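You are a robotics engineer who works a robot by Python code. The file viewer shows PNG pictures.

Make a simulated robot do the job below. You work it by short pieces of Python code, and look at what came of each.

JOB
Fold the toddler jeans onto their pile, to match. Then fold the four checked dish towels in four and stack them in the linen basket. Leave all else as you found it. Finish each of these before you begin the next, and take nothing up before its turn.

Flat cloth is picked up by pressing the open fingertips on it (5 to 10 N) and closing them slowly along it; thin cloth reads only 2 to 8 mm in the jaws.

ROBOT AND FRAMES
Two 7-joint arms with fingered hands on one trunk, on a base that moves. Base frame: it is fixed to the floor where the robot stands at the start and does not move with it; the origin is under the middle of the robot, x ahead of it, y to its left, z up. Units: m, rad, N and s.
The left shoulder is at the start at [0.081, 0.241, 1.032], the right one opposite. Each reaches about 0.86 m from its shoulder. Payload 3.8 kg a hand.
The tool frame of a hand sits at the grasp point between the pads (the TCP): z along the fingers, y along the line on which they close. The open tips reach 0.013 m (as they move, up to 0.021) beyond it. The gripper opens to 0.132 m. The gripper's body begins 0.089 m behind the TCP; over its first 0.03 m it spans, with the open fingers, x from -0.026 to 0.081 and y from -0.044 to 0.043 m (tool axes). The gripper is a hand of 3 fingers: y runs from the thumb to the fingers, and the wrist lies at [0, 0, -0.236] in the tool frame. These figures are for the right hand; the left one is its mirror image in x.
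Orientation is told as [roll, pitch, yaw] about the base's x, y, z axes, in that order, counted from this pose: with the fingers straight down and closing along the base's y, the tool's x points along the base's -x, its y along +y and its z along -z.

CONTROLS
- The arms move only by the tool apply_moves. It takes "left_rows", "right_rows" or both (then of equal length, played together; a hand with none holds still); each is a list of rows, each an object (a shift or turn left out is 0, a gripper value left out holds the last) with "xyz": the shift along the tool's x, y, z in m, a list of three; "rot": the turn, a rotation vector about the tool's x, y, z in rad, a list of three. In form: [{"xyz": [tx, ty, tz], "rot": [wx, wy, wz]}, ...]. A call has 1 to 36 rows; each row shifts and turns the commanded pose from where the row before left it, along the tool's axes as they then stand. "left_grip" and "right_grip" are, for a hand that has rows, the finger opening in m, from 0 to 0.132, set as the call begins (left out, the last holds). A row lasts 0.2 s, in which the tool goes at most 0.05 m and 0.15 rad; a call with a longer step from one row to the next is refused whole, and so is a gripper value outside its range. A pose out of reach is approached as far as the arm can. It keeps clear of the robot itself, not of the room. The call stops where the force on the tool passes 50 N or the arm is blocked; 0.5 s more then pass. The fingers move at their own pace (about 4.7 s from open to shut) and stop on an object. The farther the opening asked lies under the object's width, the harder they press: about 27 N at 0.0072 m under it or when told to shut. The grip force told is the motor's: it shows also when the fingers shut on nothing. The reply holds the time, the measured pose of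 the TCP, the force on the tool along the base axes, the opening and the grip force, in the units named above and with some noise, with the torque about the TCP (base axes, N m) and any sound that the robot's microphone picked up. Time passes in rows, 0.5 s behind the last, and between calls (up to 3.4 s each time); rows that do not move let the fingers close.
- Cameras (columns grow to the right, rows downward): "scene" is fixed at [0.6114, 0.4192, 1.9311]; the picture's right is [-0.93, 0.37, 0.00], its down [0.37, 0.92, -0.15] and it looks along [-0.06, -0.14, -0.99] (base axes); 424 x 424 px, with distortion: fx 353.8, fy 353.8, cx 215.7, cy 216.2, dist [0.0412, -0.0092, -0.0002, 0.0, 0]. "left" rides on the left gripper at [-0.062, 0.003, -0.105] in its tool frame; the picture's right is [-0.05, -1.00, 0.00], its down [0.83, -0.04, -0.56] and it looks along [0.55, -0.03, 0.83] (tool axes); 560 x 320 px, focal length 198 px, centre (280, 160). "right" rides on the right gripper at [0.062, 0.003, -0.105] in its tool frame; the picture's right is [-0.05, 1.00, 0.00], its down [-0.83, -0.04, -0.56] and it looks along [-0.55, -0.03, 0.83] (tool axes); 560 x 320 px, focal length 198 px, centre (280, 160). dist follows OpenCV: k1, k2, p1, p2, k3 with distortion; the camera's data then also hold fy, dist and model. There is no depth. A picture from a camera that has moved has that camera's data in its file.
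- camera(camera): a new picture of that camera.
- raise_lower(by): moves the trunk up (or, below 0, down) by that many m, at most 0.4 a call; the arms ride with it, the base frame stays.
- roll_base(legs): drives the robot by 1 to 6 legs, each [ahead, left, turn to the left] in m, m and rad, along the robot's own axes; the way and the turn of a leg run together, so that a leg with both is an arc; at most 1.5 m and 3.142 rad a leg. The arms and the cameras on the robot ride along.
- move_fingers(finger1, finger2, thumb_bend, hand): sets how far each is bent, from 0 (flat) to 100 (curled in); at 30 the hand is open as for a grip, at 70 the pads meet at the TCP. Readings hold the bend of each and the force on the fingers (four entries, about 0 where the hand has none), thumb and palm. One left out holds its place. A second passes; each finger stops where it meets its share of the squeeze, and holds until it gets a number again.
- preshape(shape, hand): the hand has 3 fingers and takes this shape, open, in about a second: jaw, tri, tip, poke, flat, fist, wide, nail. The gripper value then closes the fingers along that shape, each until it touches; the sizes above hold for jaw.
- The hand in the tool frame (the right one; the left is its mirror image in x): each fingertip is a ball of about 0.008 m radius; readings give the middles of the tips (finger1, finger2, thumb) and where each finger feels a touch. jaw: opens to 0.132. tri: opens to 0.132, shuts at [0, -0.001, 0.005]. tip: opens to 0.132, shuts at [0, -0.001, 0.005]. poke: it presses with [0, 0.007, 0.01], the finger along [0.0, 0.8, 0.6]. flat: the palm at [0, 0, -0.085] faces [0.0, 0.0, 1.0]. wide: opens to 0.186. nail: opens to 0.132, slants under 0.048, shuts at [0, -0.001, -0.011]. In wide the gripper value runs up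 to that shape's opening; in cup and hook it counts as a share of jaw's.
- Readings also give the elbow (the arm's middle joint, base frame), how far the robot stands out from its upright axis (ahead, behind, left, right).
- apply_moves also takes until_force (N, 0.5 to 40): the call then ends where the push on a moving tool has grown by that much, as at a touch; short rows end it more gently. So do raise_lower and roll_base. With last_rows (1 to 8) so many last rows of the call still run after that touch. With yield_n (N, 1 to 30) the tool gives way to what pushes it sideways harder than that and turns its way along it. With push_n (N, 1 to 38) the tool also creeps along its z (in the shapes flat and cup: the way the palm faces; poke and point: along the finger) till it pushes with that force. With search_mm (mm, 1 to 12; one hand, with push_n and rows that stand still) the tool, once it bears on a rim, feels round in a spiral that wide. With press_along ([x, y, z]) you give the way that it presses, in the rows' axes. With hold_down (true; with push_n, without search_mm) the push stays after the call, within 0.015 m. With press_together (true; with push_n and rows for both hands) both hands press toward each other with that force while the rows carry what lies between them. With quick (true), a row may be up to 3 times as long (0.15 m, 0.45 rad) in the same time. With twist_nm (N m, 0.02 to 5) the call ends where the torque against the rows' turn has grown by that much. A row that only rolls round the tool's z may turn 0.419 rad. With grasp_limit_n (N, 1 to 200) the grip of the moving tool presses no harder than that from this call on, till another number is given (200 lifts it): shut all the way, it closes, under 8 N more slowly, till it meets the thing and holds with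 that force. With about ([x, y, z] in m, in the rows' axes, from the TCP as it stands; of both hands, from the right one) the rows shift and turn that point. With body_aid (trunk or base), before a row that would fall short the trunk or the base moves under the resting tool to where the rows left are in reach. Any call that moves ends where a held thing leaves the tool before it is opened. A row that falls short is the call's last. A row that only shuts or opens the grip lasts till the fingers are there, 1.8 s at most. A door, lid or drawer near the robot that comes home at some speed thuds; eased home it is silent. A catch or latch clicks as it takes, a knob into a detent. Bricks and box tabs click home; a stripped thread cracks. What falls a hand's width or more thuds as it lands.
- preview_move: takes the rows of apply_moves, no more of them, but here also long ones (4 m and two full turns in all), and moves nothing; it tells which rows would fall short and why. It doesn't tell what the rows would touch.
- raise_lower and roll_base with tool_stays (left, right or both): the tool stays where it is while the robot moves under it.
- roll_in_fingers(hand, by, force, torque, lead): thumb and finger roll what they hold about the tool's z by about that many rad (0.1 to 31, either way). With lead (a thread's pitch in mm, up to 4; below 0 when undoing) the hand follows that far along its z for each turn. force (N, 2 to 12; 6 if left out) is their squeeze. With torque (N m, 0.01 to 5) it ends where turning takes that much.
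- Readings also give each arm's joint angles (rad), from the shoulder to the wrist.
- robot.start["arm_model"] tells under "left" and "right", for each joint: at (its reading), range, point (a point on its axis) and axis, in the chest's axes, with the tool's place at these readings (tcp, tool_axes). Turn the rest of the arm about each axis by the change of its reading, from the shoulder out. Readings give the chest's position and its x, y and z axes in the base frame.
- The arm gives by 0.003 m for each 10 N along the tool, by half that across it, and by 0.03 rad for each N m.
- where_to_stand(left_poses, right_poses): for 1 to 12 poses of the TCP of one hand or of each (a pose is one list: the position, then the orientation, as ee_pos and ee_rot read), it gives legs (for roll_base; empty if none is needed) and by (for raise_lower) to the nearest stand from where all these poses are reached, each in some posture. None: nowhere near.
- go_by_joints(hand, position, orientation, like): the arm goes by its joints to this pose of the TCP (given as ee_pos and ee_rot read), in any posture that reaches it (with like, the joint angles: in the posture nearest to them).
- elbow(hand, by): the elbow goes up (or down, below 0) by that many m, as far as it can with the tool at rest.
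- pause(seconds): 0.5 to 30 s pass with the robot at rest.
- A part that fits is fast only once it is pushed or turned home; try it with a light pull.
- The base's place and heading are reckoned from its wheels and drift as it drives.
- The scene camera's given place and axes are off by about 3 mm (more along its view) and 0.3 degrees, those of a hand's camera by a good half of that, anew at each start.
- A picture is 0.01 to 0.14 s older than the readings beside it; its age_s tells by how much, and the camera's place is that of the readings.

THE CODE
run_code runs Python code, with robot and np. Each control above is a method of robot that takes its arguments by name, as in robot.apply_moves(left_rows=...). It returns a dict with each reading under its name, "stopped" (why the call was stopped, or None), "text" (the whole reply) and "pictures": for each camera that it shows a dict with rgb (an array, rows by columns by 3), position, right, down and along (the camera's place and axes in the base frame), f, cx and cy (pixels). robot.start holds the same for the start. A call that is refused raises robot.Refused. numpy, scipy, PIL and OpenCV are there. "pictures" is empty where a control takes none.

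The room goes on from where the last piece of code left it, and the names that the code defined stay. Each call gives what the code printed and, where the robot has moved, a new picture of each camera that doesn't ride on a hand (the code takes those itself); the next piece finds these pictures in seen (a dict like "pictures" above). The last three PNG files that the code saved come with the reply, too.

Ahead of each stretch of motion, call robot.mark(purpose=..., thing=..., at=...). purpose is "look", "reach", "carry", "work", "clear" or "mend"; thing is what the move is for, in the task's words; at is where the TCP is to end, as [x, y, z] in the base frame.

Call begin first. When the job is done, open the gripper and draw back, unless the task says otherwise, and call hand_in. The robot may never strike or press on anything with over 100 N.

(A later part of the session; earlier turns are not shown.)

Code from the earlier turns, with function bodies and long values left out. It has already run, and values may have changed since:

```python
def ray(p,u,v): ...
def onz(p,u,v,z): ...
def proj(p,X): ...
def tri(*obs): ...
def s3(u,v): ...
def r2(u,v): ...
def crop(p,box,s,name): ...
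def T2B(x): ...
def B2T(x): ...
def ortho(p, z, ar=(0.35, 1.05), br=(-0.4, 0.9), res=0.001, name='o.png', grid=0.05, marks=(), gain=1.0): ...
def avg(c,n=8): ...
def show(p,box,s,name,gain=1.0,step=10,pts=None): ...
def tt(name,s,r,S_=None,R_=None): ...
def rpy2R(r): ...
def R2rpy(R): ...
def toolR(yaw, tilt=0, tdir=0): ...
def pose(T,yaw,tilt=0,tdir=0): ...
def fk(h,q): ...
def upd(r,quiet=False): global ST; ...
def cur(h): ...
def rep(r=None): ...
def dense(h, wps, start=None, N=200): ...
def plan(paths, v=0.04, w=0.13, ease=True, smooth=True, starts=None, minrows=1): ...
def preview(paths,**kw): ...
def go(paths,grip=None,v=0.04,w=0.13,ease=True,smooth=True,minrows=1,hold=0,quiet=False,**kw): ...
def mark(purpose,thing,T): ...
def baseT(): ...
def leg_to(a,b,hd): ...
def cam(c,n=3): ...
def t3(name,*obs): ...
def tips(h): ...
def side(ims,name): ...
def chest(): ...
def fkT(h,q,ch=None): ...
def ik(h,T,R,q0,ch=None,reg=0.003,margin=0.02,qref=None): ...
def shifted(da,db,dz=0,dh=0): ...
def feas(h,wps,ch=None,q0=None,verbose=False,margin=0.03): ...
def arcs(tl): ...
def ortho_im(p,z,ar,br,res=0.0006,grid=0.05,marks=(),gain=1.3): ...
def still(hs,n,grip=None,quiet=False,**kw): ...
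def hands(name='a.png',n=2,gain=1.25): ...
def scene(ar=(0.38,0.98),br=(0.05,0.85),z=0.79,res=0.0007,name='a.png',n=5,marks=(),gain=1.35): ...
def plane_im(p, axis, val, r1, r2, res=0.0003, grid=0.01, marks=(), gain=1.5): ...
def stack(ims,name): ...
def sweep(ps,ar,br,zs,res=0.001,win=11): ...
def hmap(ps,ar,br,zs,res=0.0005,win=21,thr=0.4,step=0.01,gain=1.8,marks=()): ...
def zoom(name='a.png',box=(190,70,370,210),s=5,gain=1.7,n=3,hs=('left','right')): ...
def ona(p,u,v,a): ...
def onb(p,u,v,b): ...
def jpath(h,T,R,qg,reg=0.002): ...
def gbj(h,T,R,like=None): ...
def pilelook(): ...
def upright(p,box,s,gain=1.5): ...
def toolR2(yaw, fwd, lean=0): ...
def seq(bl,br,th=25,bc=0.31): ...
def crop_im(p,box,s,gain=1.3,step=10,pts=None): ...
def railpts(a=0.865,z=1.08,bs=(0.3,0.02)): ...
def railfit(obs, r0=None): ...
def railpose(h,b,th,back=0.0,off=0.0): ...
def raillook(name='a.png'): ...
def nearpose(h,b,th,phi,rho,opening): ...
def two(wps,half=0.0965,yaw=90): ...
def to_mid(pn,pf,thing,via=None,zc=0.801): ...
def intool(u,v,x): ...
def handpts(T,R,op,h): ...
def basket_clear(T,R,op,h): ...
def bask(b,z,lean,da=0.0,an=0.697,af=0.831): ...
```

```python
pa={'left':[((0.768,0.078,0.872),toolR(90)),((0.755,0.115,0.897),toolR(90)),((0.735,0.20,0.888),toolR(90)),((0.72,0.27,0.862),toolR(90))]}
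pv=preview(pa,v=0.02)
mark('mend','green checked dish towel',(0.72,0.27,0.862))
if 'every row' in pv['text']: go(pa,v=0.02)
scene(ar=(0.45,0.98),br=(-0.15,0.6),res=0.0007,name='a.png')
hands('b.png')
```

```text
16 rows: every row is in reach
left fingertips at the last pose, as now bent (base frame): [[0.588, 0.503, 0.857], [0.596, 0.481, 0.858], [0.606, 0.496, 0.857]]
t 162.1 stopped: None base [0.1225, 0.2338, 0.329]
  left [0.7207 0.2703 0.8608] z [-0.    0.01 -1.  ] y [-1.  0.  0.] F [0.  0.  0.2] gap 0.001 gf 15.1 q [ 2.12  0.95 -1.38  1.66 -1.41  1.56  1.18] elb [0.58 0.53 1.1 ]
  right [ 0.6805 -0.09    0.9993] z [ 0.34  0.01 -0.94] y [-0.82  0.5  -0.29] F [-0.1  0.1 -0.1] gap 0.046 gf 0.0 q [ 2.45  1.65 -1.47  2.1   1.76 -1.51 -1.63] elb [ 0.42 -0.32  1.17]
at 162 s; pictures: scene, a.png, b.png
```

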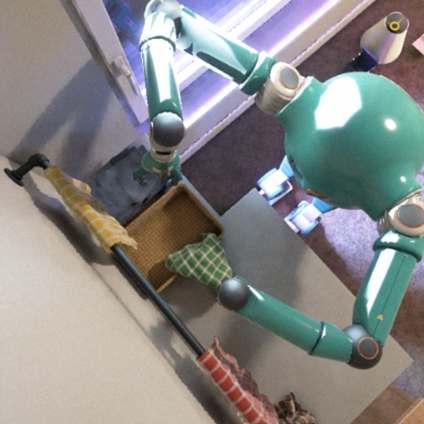

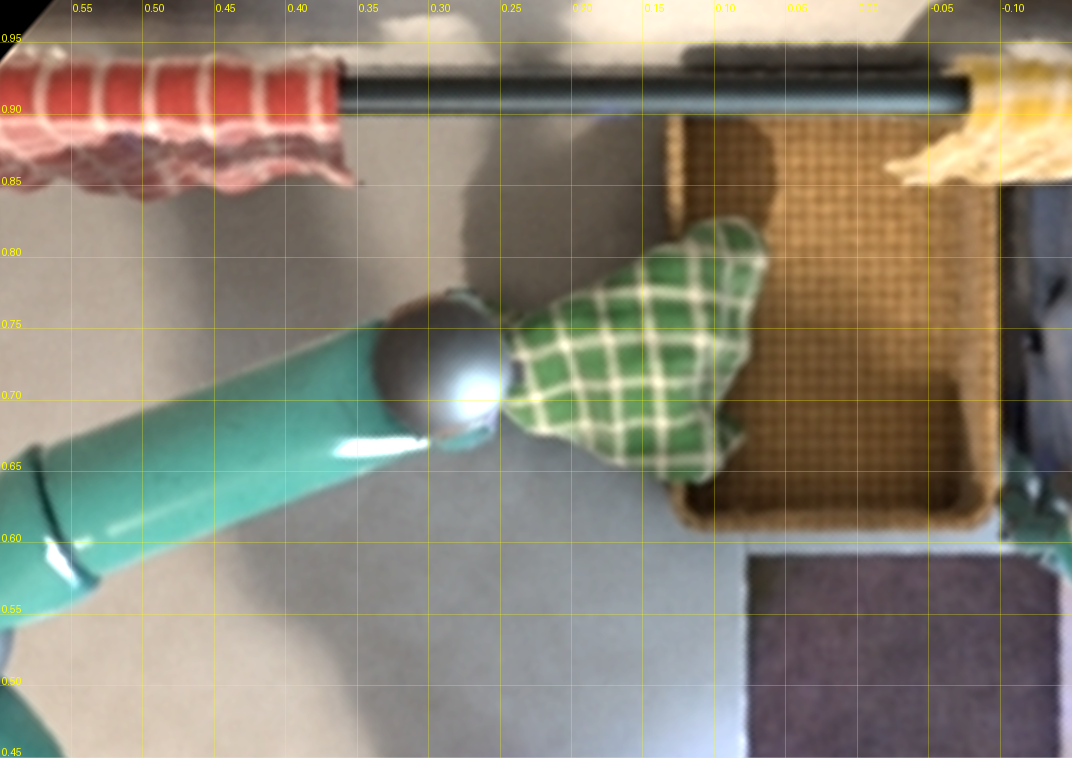

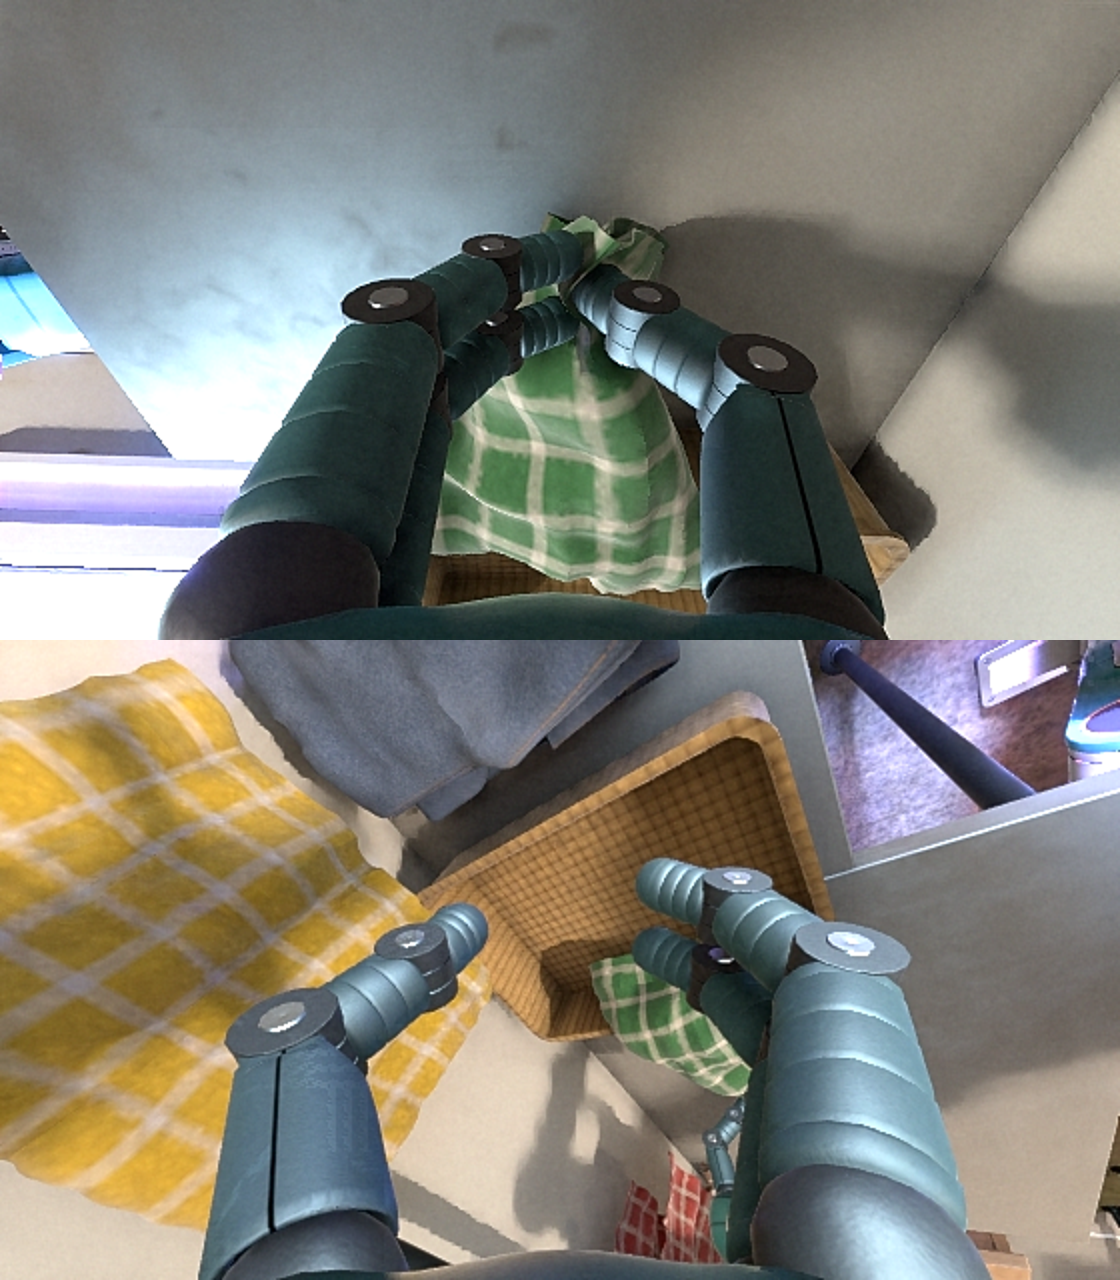

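```python
pa={'left':[((0.712,0.33,0.845),toolR(90)),((0.70,0.40,0.82),toolR(90)),((0.69,0.46,0.806),toolR(90))]}
pv=preview(pa,v=0.02)
mark('mend','green checked dish towel',(0.69,0.46,0.806))
if 'every row' in pv['text']: go(pa,v=0.02)
scene(ar=(0.45,0.98),br=(-0.1,0.65),res=0.0007,name='a.png')
hands('b.png')
```

```text
12 rows: every row is in reach
left fingertips at the last pose, as now bent (base frame): [[0.498, 0.673, 0.802], [0.507, 0.65, 0.803], [0.515, 0.666, 0.802]]
t 165.0 stopped: None base [0.1225, 0.2338, 0.329]
  left [0.6899 0.4597 0.8064] z [-0. -0. -1.] y [-1.  0. -0.] F [ 0.4 -0.3  0.6] gap 0.0012 gf 14.8 q [ 1.89  1.46 -1.39  1.91 -1.46  1.4   0.88] elb [0.48 0.67 1.09]
  right [ 0.6804 -0.0899  0.9994] z [ 0.34  0.01 -0.94] y [-0.82  0.5  -0.29] F [-0.2  0.5  0.3] gap 0.046 gf 0.1 q [ 2.45  1.65 -1.47  2.1   1.76 -1.51 -1.63] elb [ 0.42 -0.32  1.17]
at 165 s; pictures: scene, a.png, b.png
```

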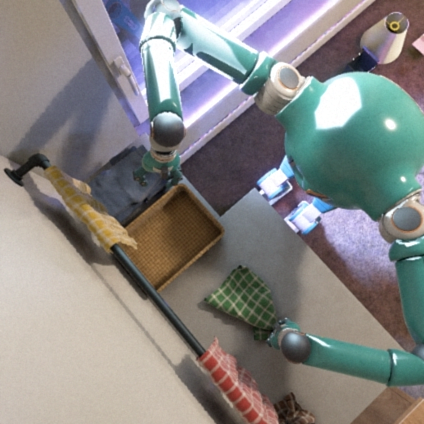

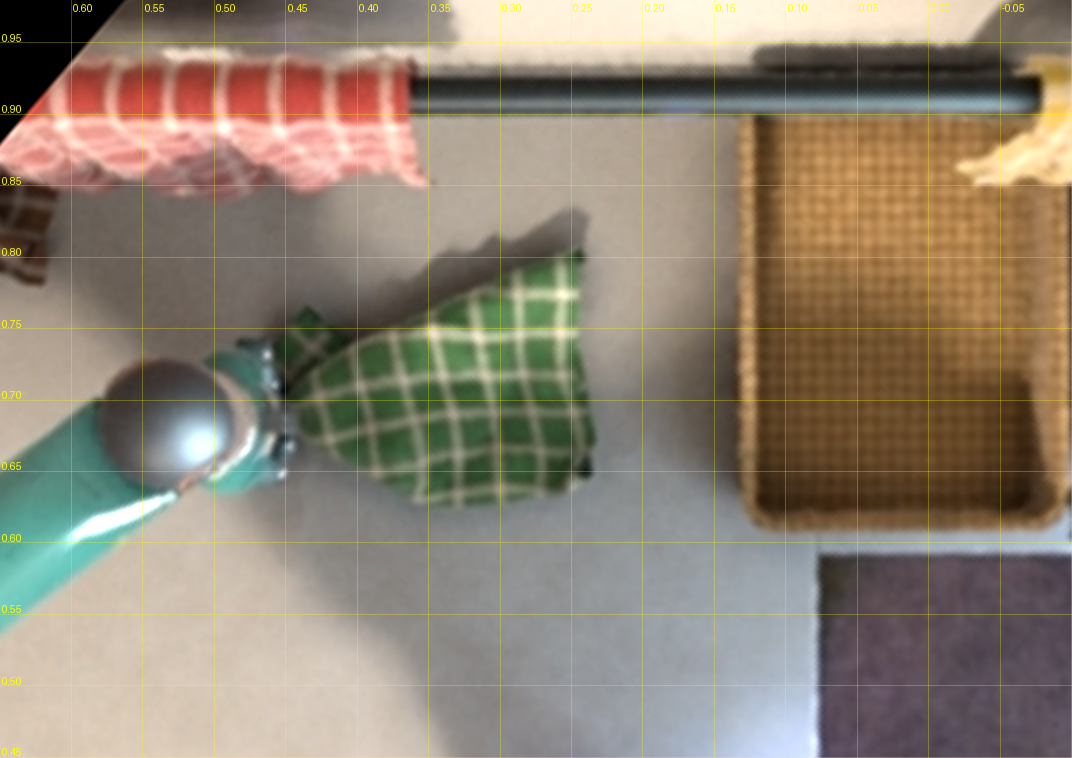

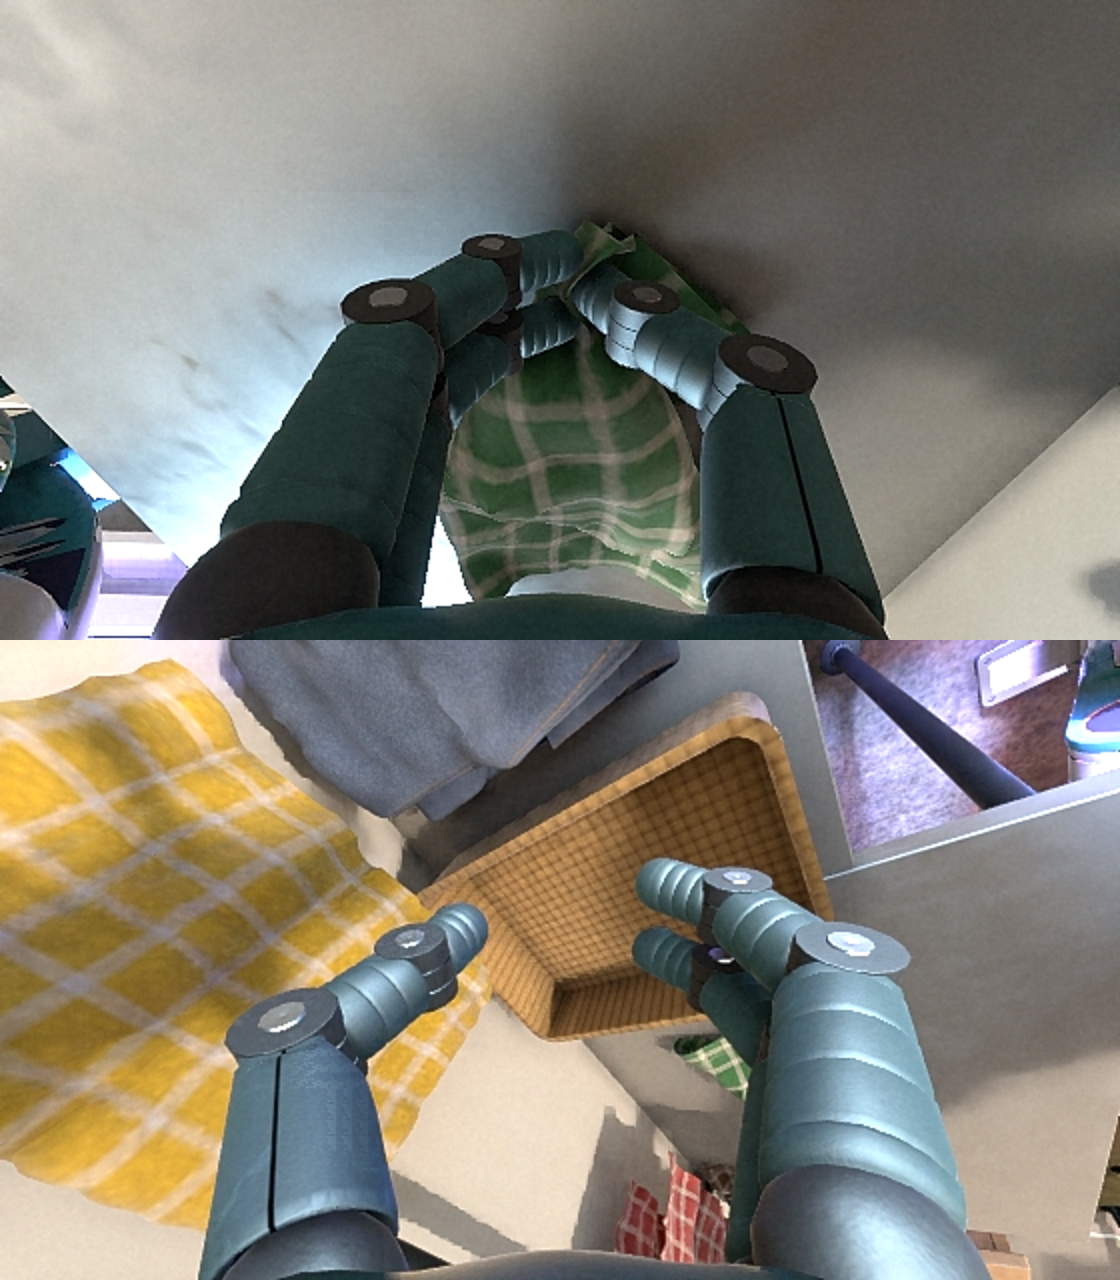

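```python
ps=avg('scene',10);pl=cam('left',4);pr=cam('right',4)
A=ortho_im(ps,0.79,(0.58,0.86),(0.18,0.55),0.0004,grid=0.02,gain=1.8)
A.save('a.png')
side([crop_im(pl,(190,90,390,320),4,2.0),crop_im(pr,(310,170,420,260),8,1.5)],'b.png')
```

```text
at 165 s; pictures: a.png, b.png
```

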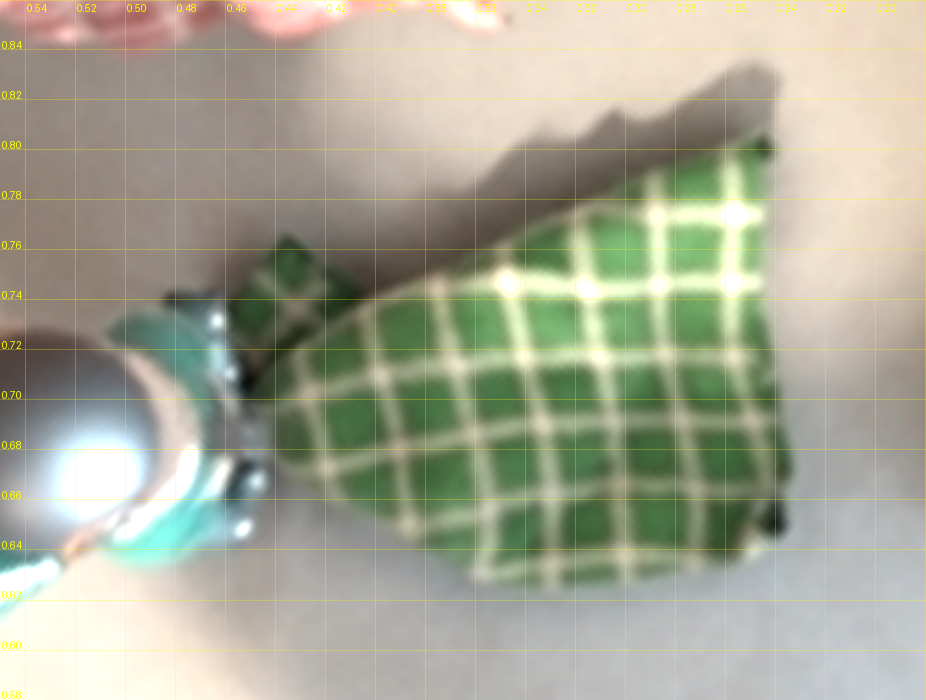

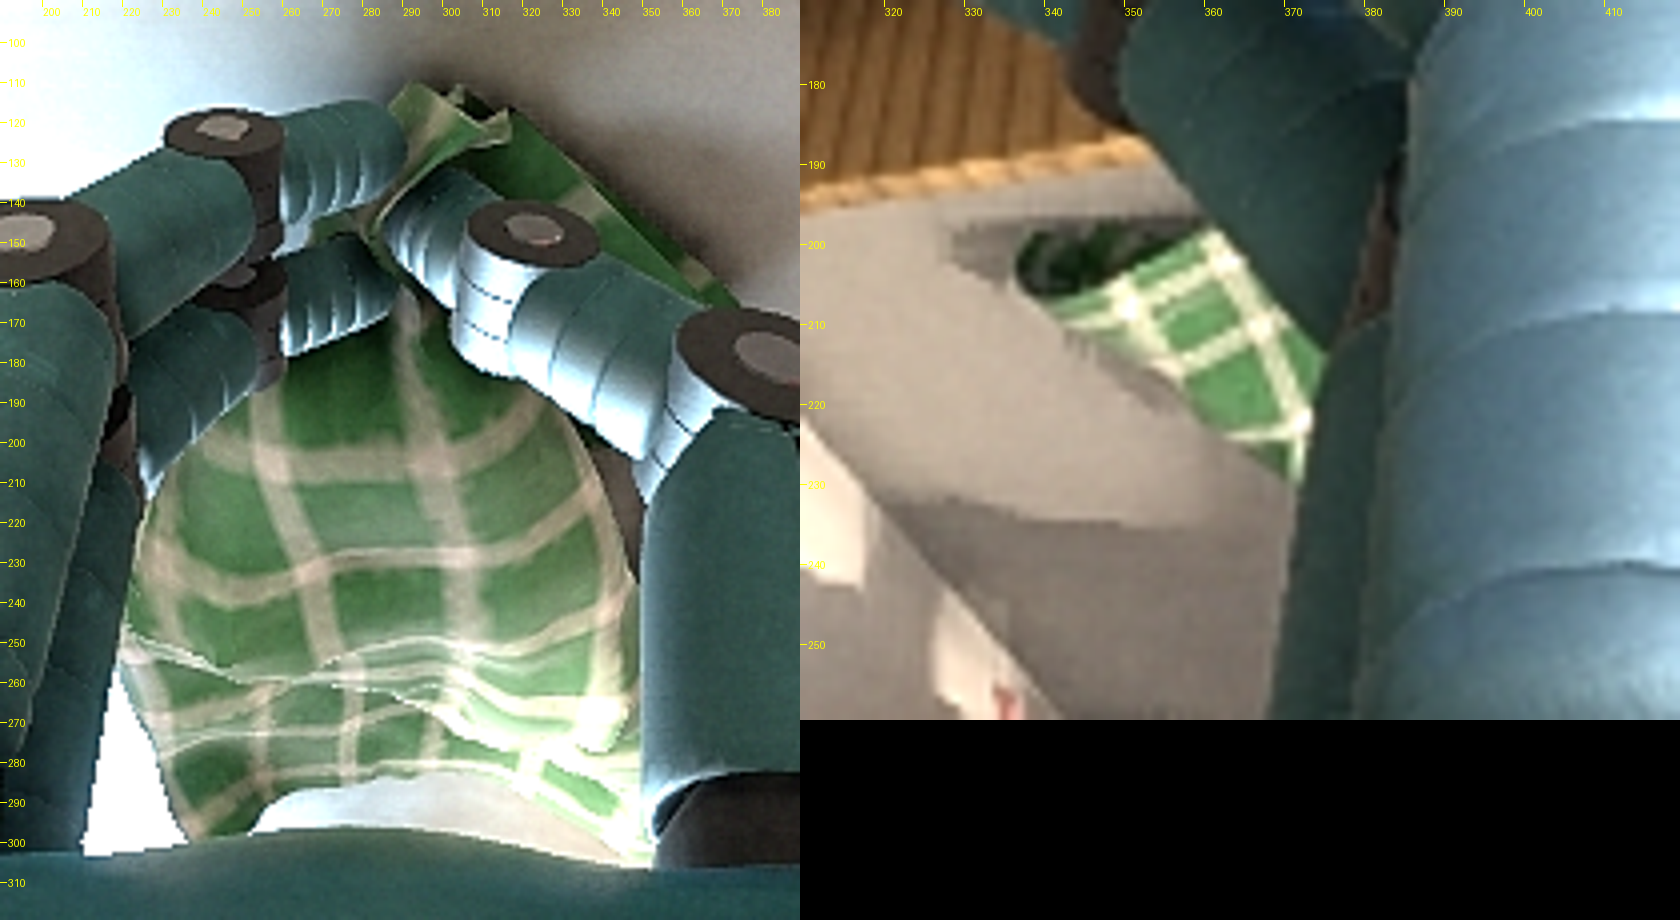

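```python
mark('mend','green checked dish towel',(0.69,0.46,0.80))
go({'left':[((0.69,0.462,0.800),toolR(90))]},v=0.01,quiet=True)
r=still(['left'],6,grip={'left':0.045},push_n=2)
scene(ar=(0.55,0.88),br=(0.18,0.58),res=0.0005,name='a.png',gain=1.7)
hands('b.png')
```

```text
t 168.2 stopped: None base [0.1225, 0.2338, 0.329]
  left [0.6903 0.4619 0.8002] z [ 0. -0. -1.] y [-1.  0. -0.] F [0.7 0.2 2.1] gap 0.0437 gf 0.1 q [ 1.88  1.46 -1.4   1.91 -1.48  1.39  0.88] elb [0.48 0.67 1.09]
  right [ 0.6804 -0.0899  0.9993] z [ 0.34  0.01 -0.94] y [-0.82  0.5  -0.29] F [0.  0.3 0.1] gap 0.046 gf 0.1 q [ 2.45  1.65 -1.47  2.1   1.76 -1.51 -1.63] elb [ 0.42 -0.32  1.17]
at 168 s; pictures: scene, a.png, b.png
```

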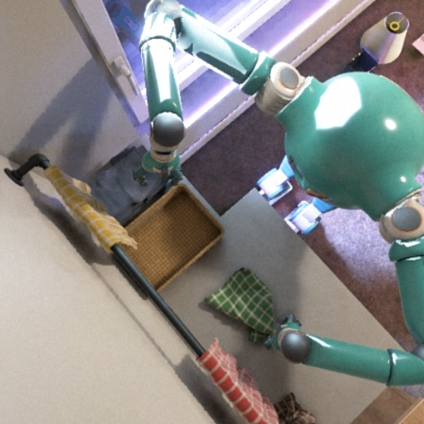

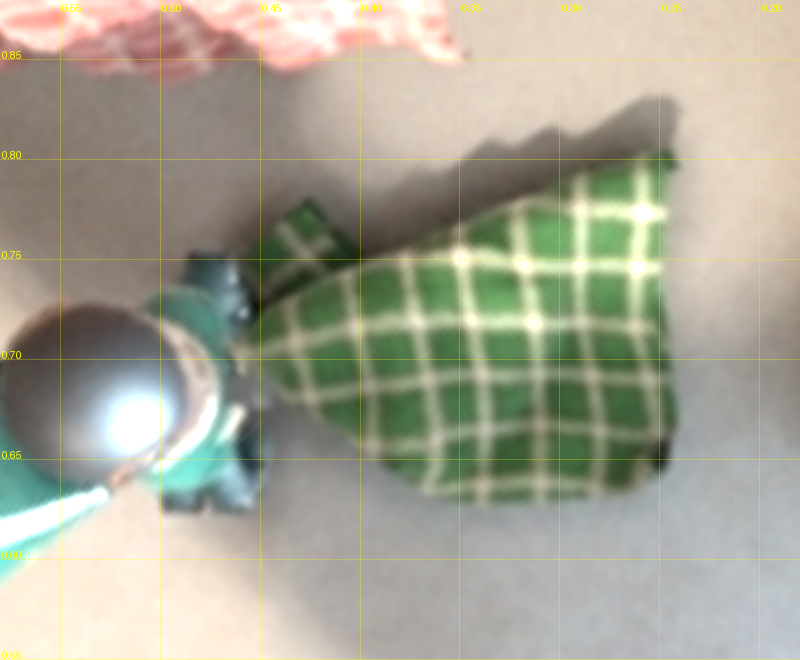

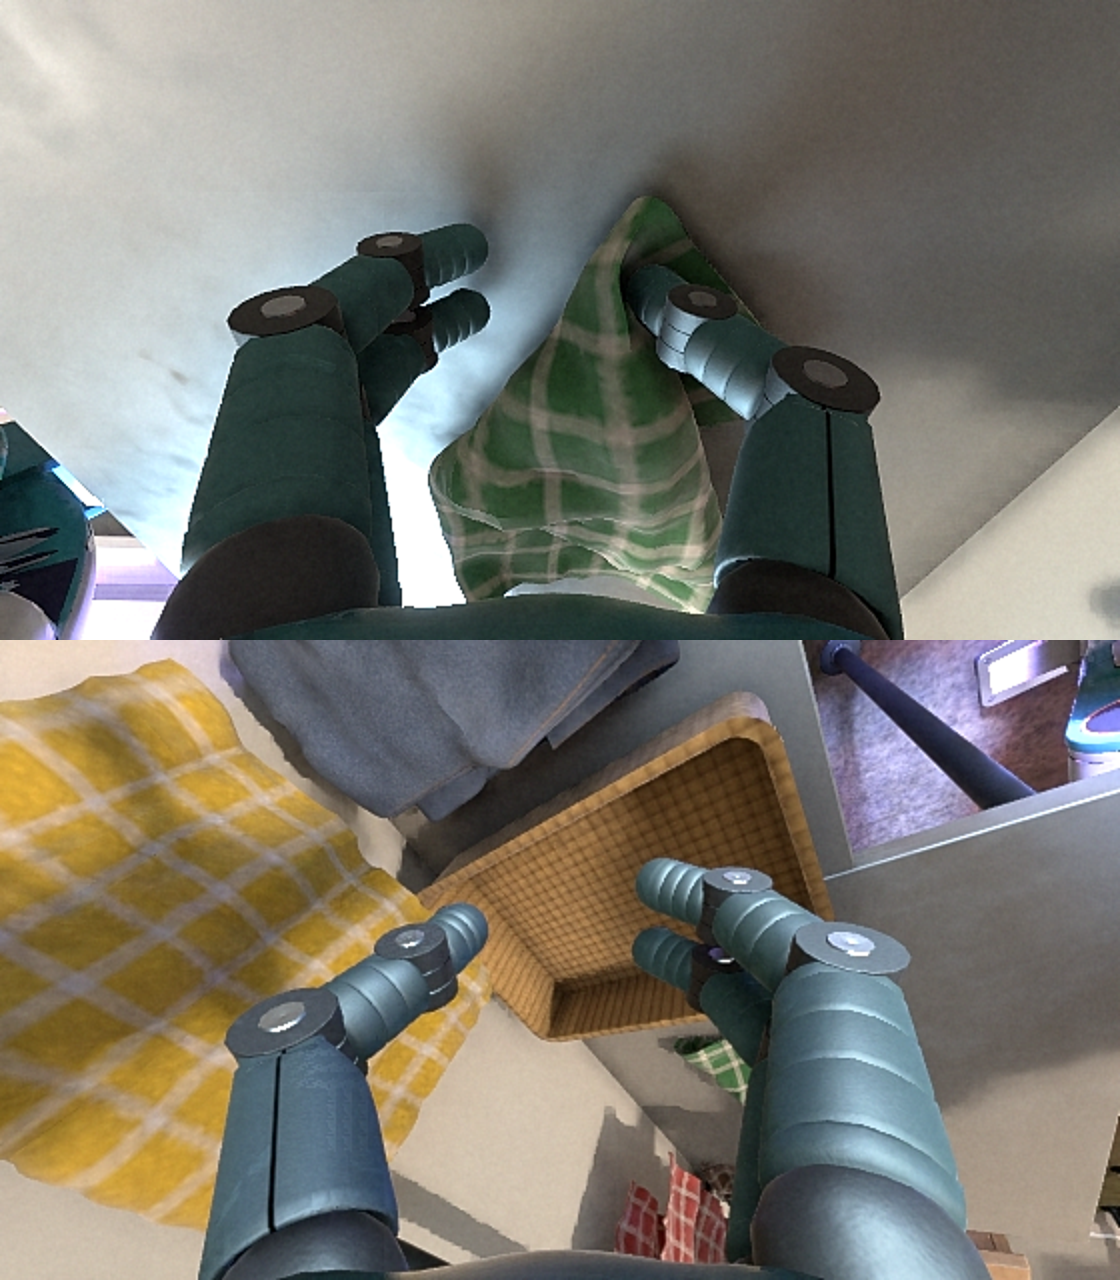

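```python
pa={'left':[((0.688,0.458,0.84),toolR(85)),((0.735,0.36,0.865),toolR(40)),((0.77,0.28,0.845),toolR2(0,-2))],
    'right':[((0.675,0.02,0.975),toolR2(40,15)),((0.66,0.19,0.915),toolR2(10,8)),((0.665,0.275,0.845),toolR2(0,5))]}
pv=preview(pa,v=0.035)
# check next poses too
nx={'left':pa['left']+[((0.772,0.277,0.80),toolR2(0,-2)),((0.735,0.34,0.93),toolR2(0,10)),((0.715,0.44,1.06),toolR2(0,20))],'right':pa['right']+[((0.667,0.275,0.80),toolR2(0,5)),((0.631,0.34,0.93),toolR2(0,18)),((0.612,0.44,1.06),toolR2(0,28))]}
rows=plan(nx,v=0.045,w=0.14);print(len(rows['left_rows']))
print(robot.preview_move(**rows)['text'])
```

```text
17 rows: every row is in reach
left fingertips at the last pose, as now bent (base frame): [[0.638, 0.55, 0.838], [0.615, 0.543, 0.839], [0.647, 0.488, 0.839]]
right fingertips at the last pose, as now bent (base frame): [[0.519, 0.505, 0.838], [0.542, 0.512, 0.84], [0.551, 0.449, 0.84]]
27
every row is in reach
left fingertips at the last pose, as now bent (base frame): [[0.536, 0.683, 1.058], [0.514, 0.677, 1.05], [0.545, 0.622, 1.055]]
right fingertips at the last pose, as now bent (base frame): [[0.419, 0.645, 1.049], [0.439, 0.652, 1.06], [0.449, 0.589, 1.056]]
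at 168 s; pictures: scene
```

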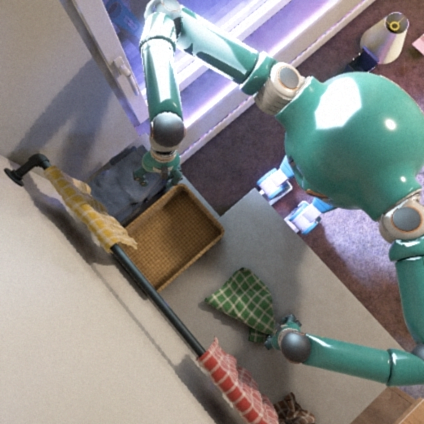

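```python
mark('mend','green checked dish towel',(0.665,0.275,0.845))
go(pa,v=0.035,grip={'left':0.032,'right':0.032})
pl,pr=hands('b.png',3)
ims=[ortho_im(p,0.788,(0.58,0.86),(0.20,0.50),0.0004,grid=0.02,gain=1.5,marks=[(0.772,0.277),(0.667,0.275)]) for p in (pl,pr)]
side(ims,'a.png')
```

```text
t 172.1 stopped: None base [0.1225, 0.2338, 0.329]
  left [0.7693 0.2799 0.8437] z [-0.04  0.01 -1.  ] y [0. 1. 0.] F [ 0.1  0.1 -0.1] gap 0.0329 gf 0.1 q [ 2.05  0.86 -1.32  1.41 -1.45  1.61 -0.57] elb [0.59 0.52 1.07]
  right [0.6655 0.2746 0.8448] z [ 0.08 -0.   -1.  ] y [-0.  1. -0.] F [ 0.1 -0.   0. ] gap 0.0309 gf 0.2 q [ 2.38  0.48 -1.62  1.53  1.81 -1.32 -0.06] elb [ 0.59 -0.01  1.14]
at 172 s; pictures: scene, b.png, a.png
```

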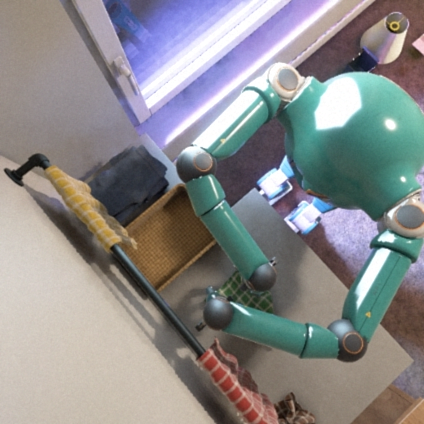

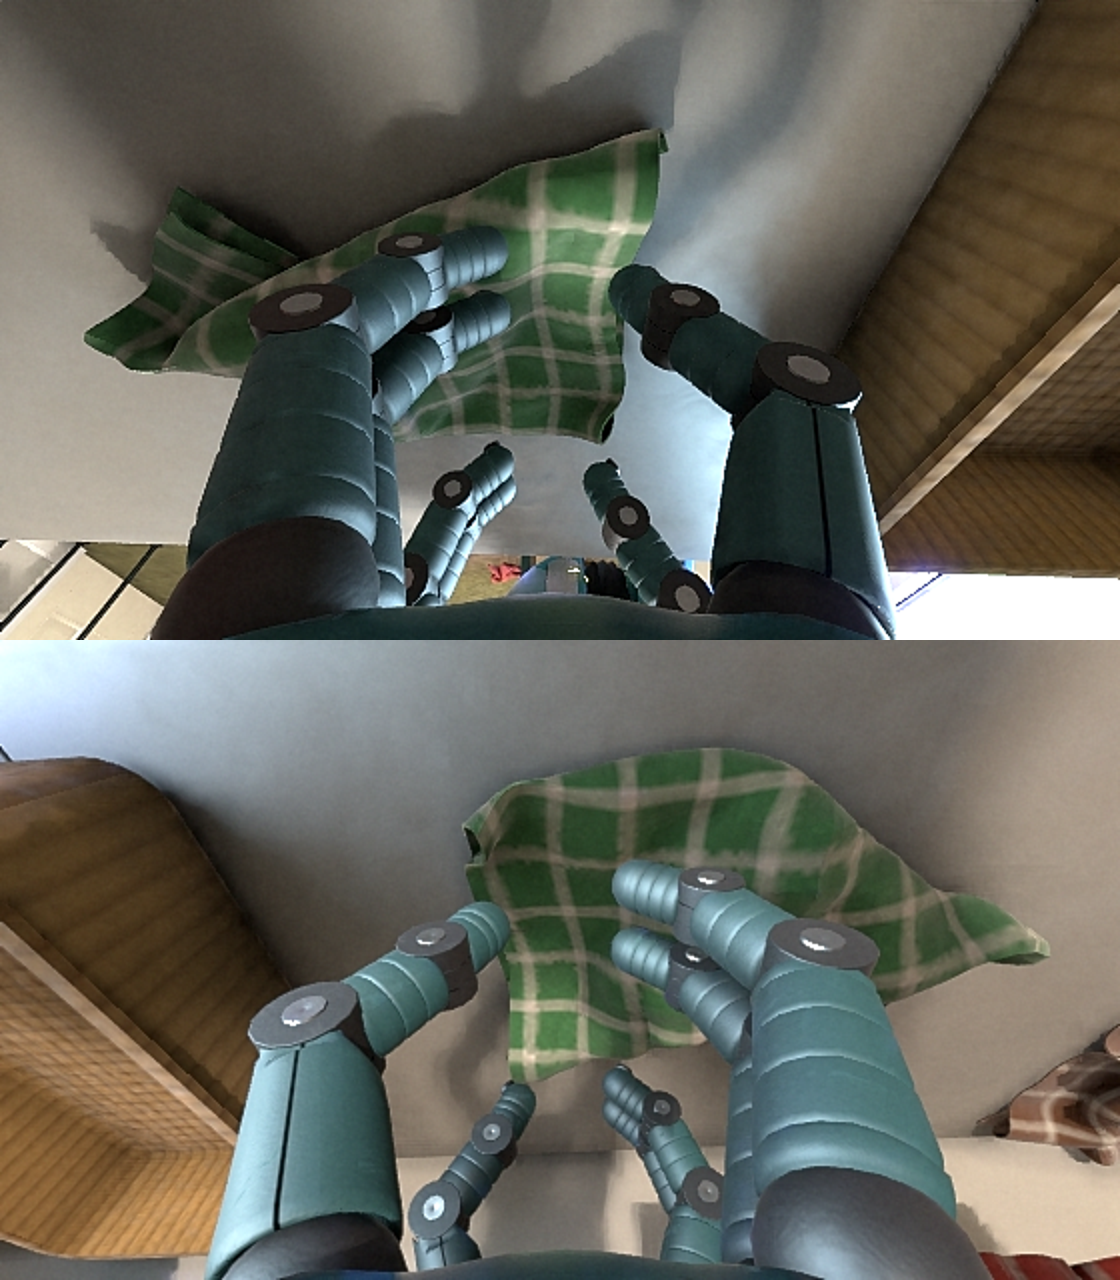

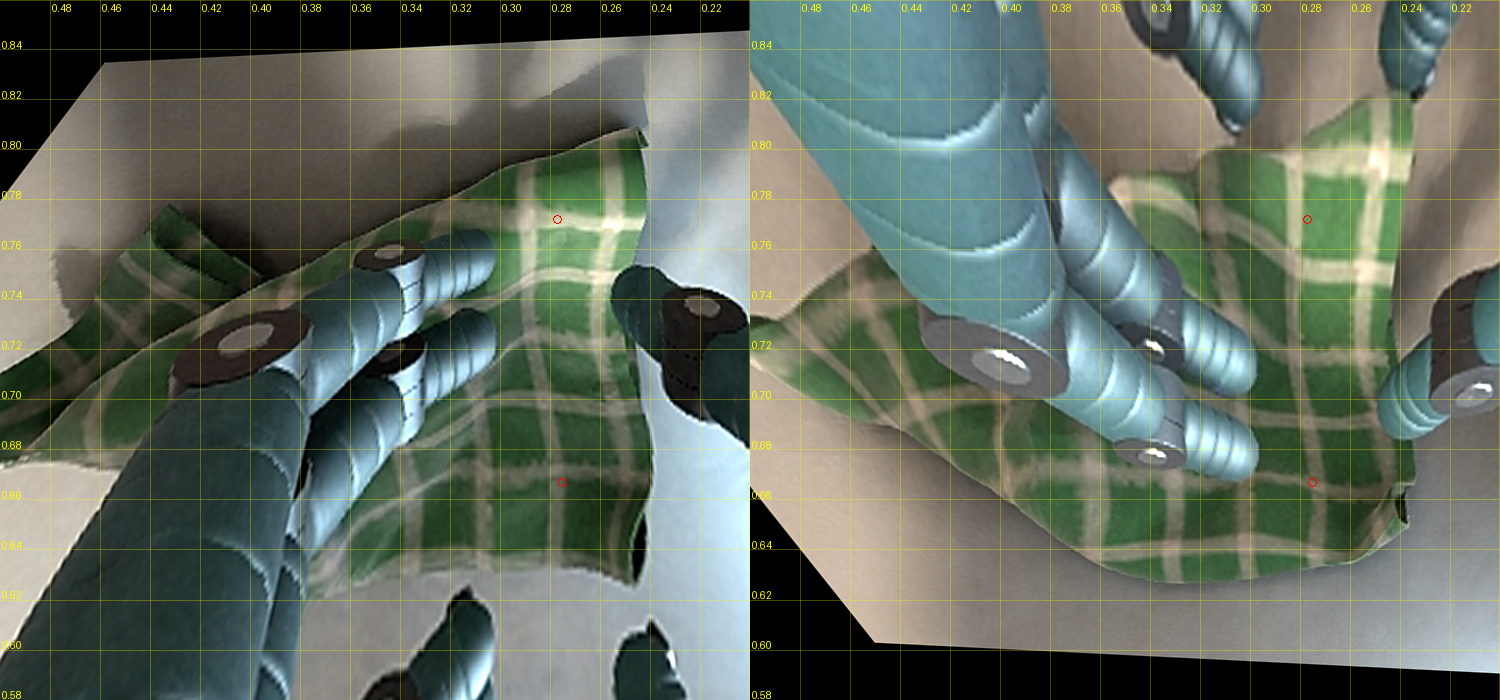

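```python
mark('mend','green checked dish towel',(0.664,0.277,0.797))
go({'left':[((0.768,0.279,0.801),toolR2(0,-2))],'right':[((0.664,0.277,0.801),toolR2(0,4))]},v=0.02,quiet=True)
still(['left','right'],5,push_n=6)
hands('a.png')
still(['left','right'],9,grip={'left':0.0,'right':0.0},push_n=6,grasp_limit_n=15)
hands('b.png')
```

```text
t 174.8 stopped: None base [0.1225, 0.2338, 0.329]
  left [0.7676 0.2788 0.7993] z [-0.04 -0.   -1.  ] y [-0.  1.  0.] F [-1.1  0.6  3.9] gap 0.0333 gf 0.1 q [ 1.98  0.85 -1.35  1.42 -1.5   1.53 -0.56] elb [0.59 0.52 1.05]
  right [0.6648 0.2782 0.7953] z [ 0.07  0.   -1.  ] y [0.01 1.   0.  ] F [-0.5  0.6  6. ] gap 0.0322 gf 0.1 q [ 2.3   0.44 -1.65  1.52  1.74 -1.26 -0.04] elb [ 0.6  -0.01  1.11]
t 178.7 stopped: None base [0.1225, 0.2338, 0.329]
  left [0.7674 0.2788 0.7992] z [-0.03 -0.   -1.  ] y [-0.  1. -0.] F [-1.8 -0.1  7.8] gap 0.0016 gf 15.2 q [ 1.98  0.85 -1.34  1.43 -1.5   1.53 -0.56] elb [0.59 0.52 1.05]
  right [0.6659 0.2776 0.7957] z [ 0.08  0.   -1.  ] y [0.01 1.   0.  ] F [1.6 0.6 6.4] gap 0.002 gf 15.4 q [ 2.3   0.44 -1.65  1.52  1.73 -1.27 -0.04] elb [ 0.6  -0.01  1.11]
at 179 s; pictures: scene, a.png, b.png
```

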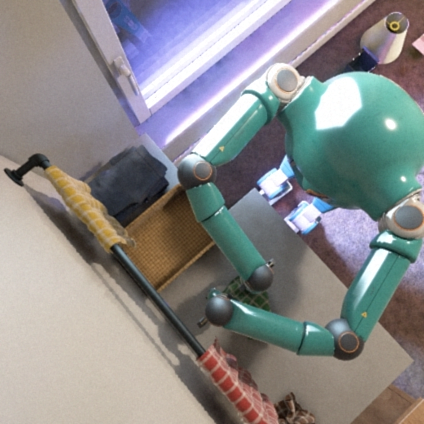

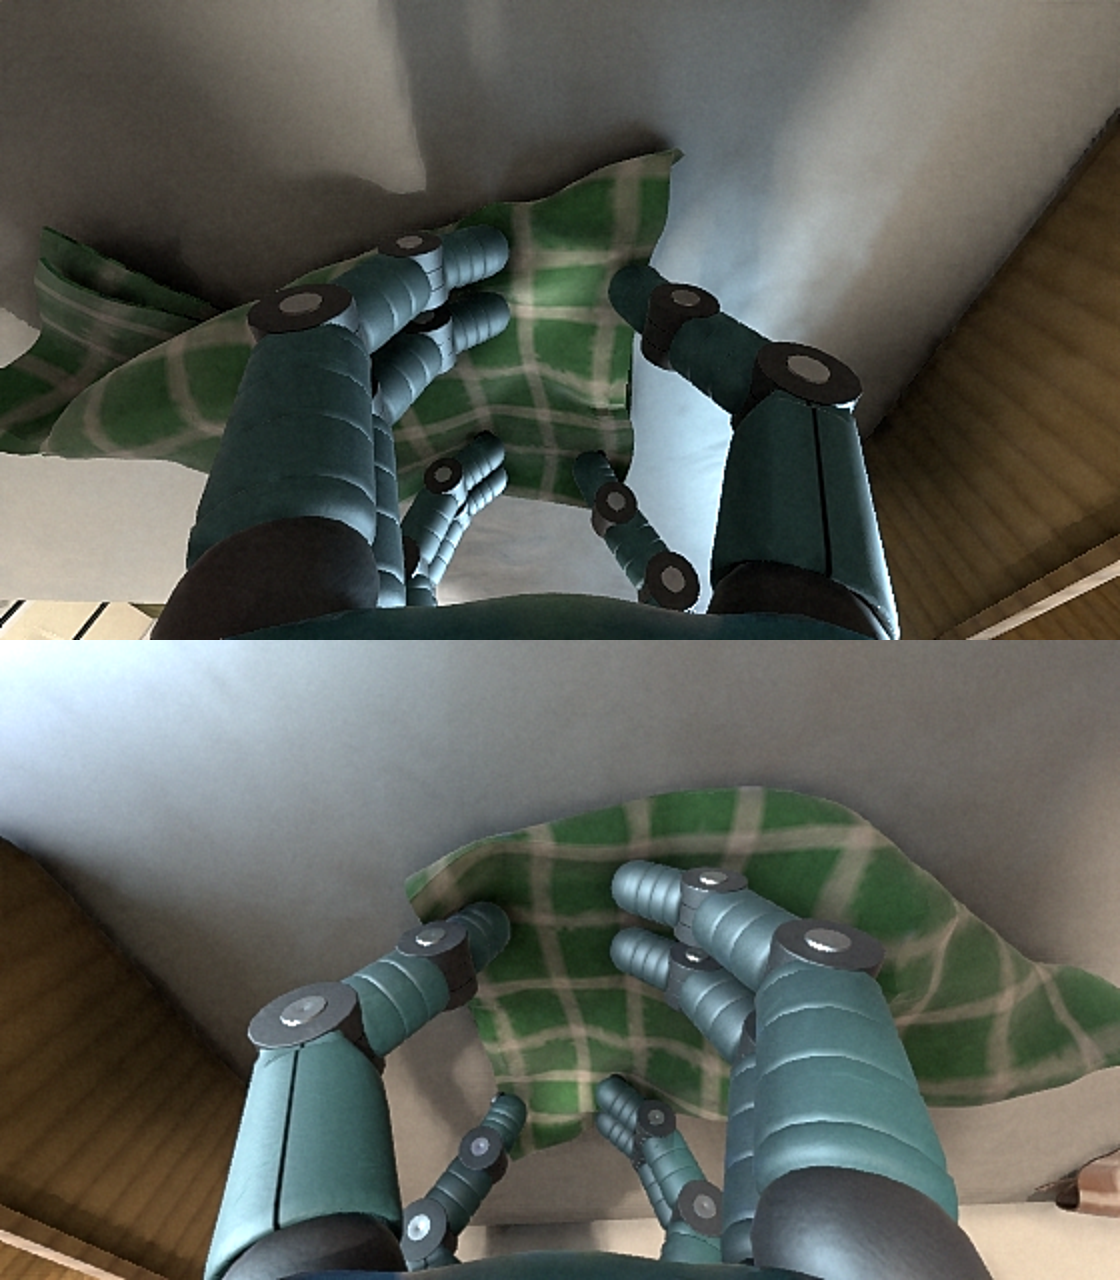

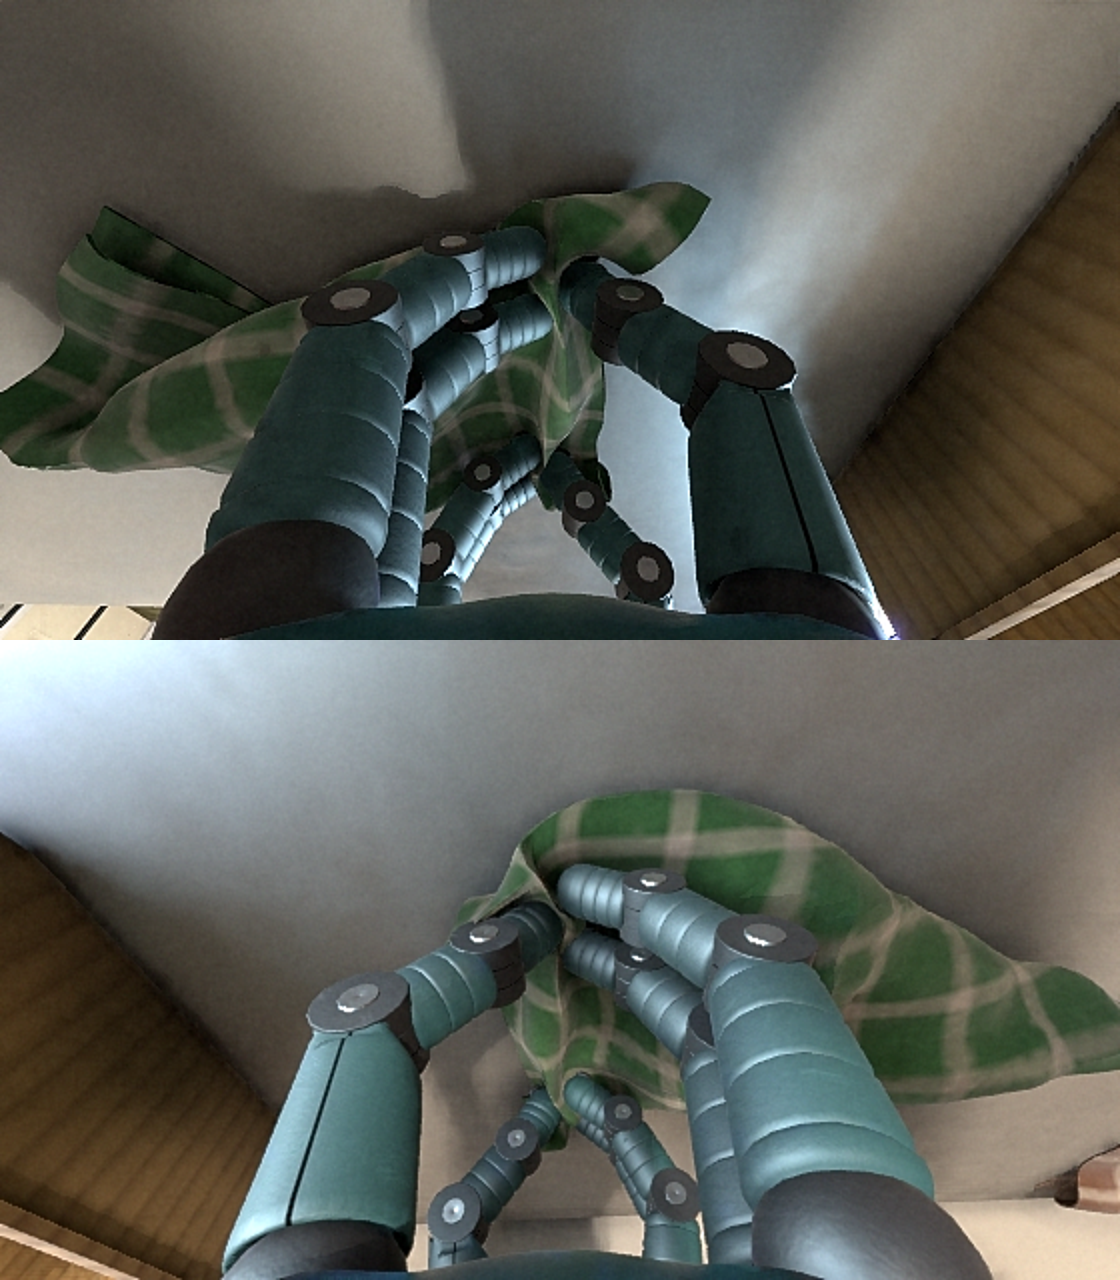

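```python
def pair(a,b,z,tn,tf,sep,lean=0):
    return {'left':((a+sep/2,b,z),toolR2(0,tf,lean)),'right':((a-sep/2,b,z),toolR2(0,tn,lean))}
def seq(L): return {h:[x[h] for x in L] for h in ('left','right')}
pa=seq([pair(0.70,0.29,0.85,8,2,0.106),pair(0.675,0.35,0.95,18,11,0.107),pair(0.665,0.43,1.055,27,20,0.107)])
pv=preview(pa,v=0.025)
mark('mend','green checked dish towel',(0.612,0.43,1.055))
if 'every row' in pv['text']: go(pa,v=0.025)
hands('b.png');scene(ar=(0.45,0.88),br=(0.18,0.68),res=0.0007,name='a.png',gain=1.5)
```

```text
14 rows: every row is in reach
left fingertips at the last pose, as now bent (base frame): [[0.548, 0.658, 1.051], [0.528, 0.648, 1.043], [0.544, 0.636, 1.048]]
right fingertips at the last pose, as now bent (base frame): [[0.427, 0.612, 1.042], [0.449, 0.619, 1.051], [0.442, 0.601, 1.049]]
t 182.1 stopped: None base [0.1225, 0.2338, 0.329]
  left [0.7157 0.4297 1.0521] z [ 0.34  0.   -0.94] y [0. 1. 0.] F [-8.1  0.2  1.2] gap 0.0016 gf 15.1 q [ 2.26  1.46 -1.11  1.87 -1.41  1.74 -0.61] elb [0.48 0.65 1.16]
  right [0.6145 0.429  1.0506] z [ 0.45 -0.   -0.89] y [ 0.  1. -0.] F [ 8.4 -0.4 -2.1] gap 0.0003 gf 15.2 q [ 2.81  0.06 -1.4   1.03  1.75 -1.63 -0.02] elb [0.49 0.14 1.23]
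at 184 s; pictures: scene, b.png, a.png
```

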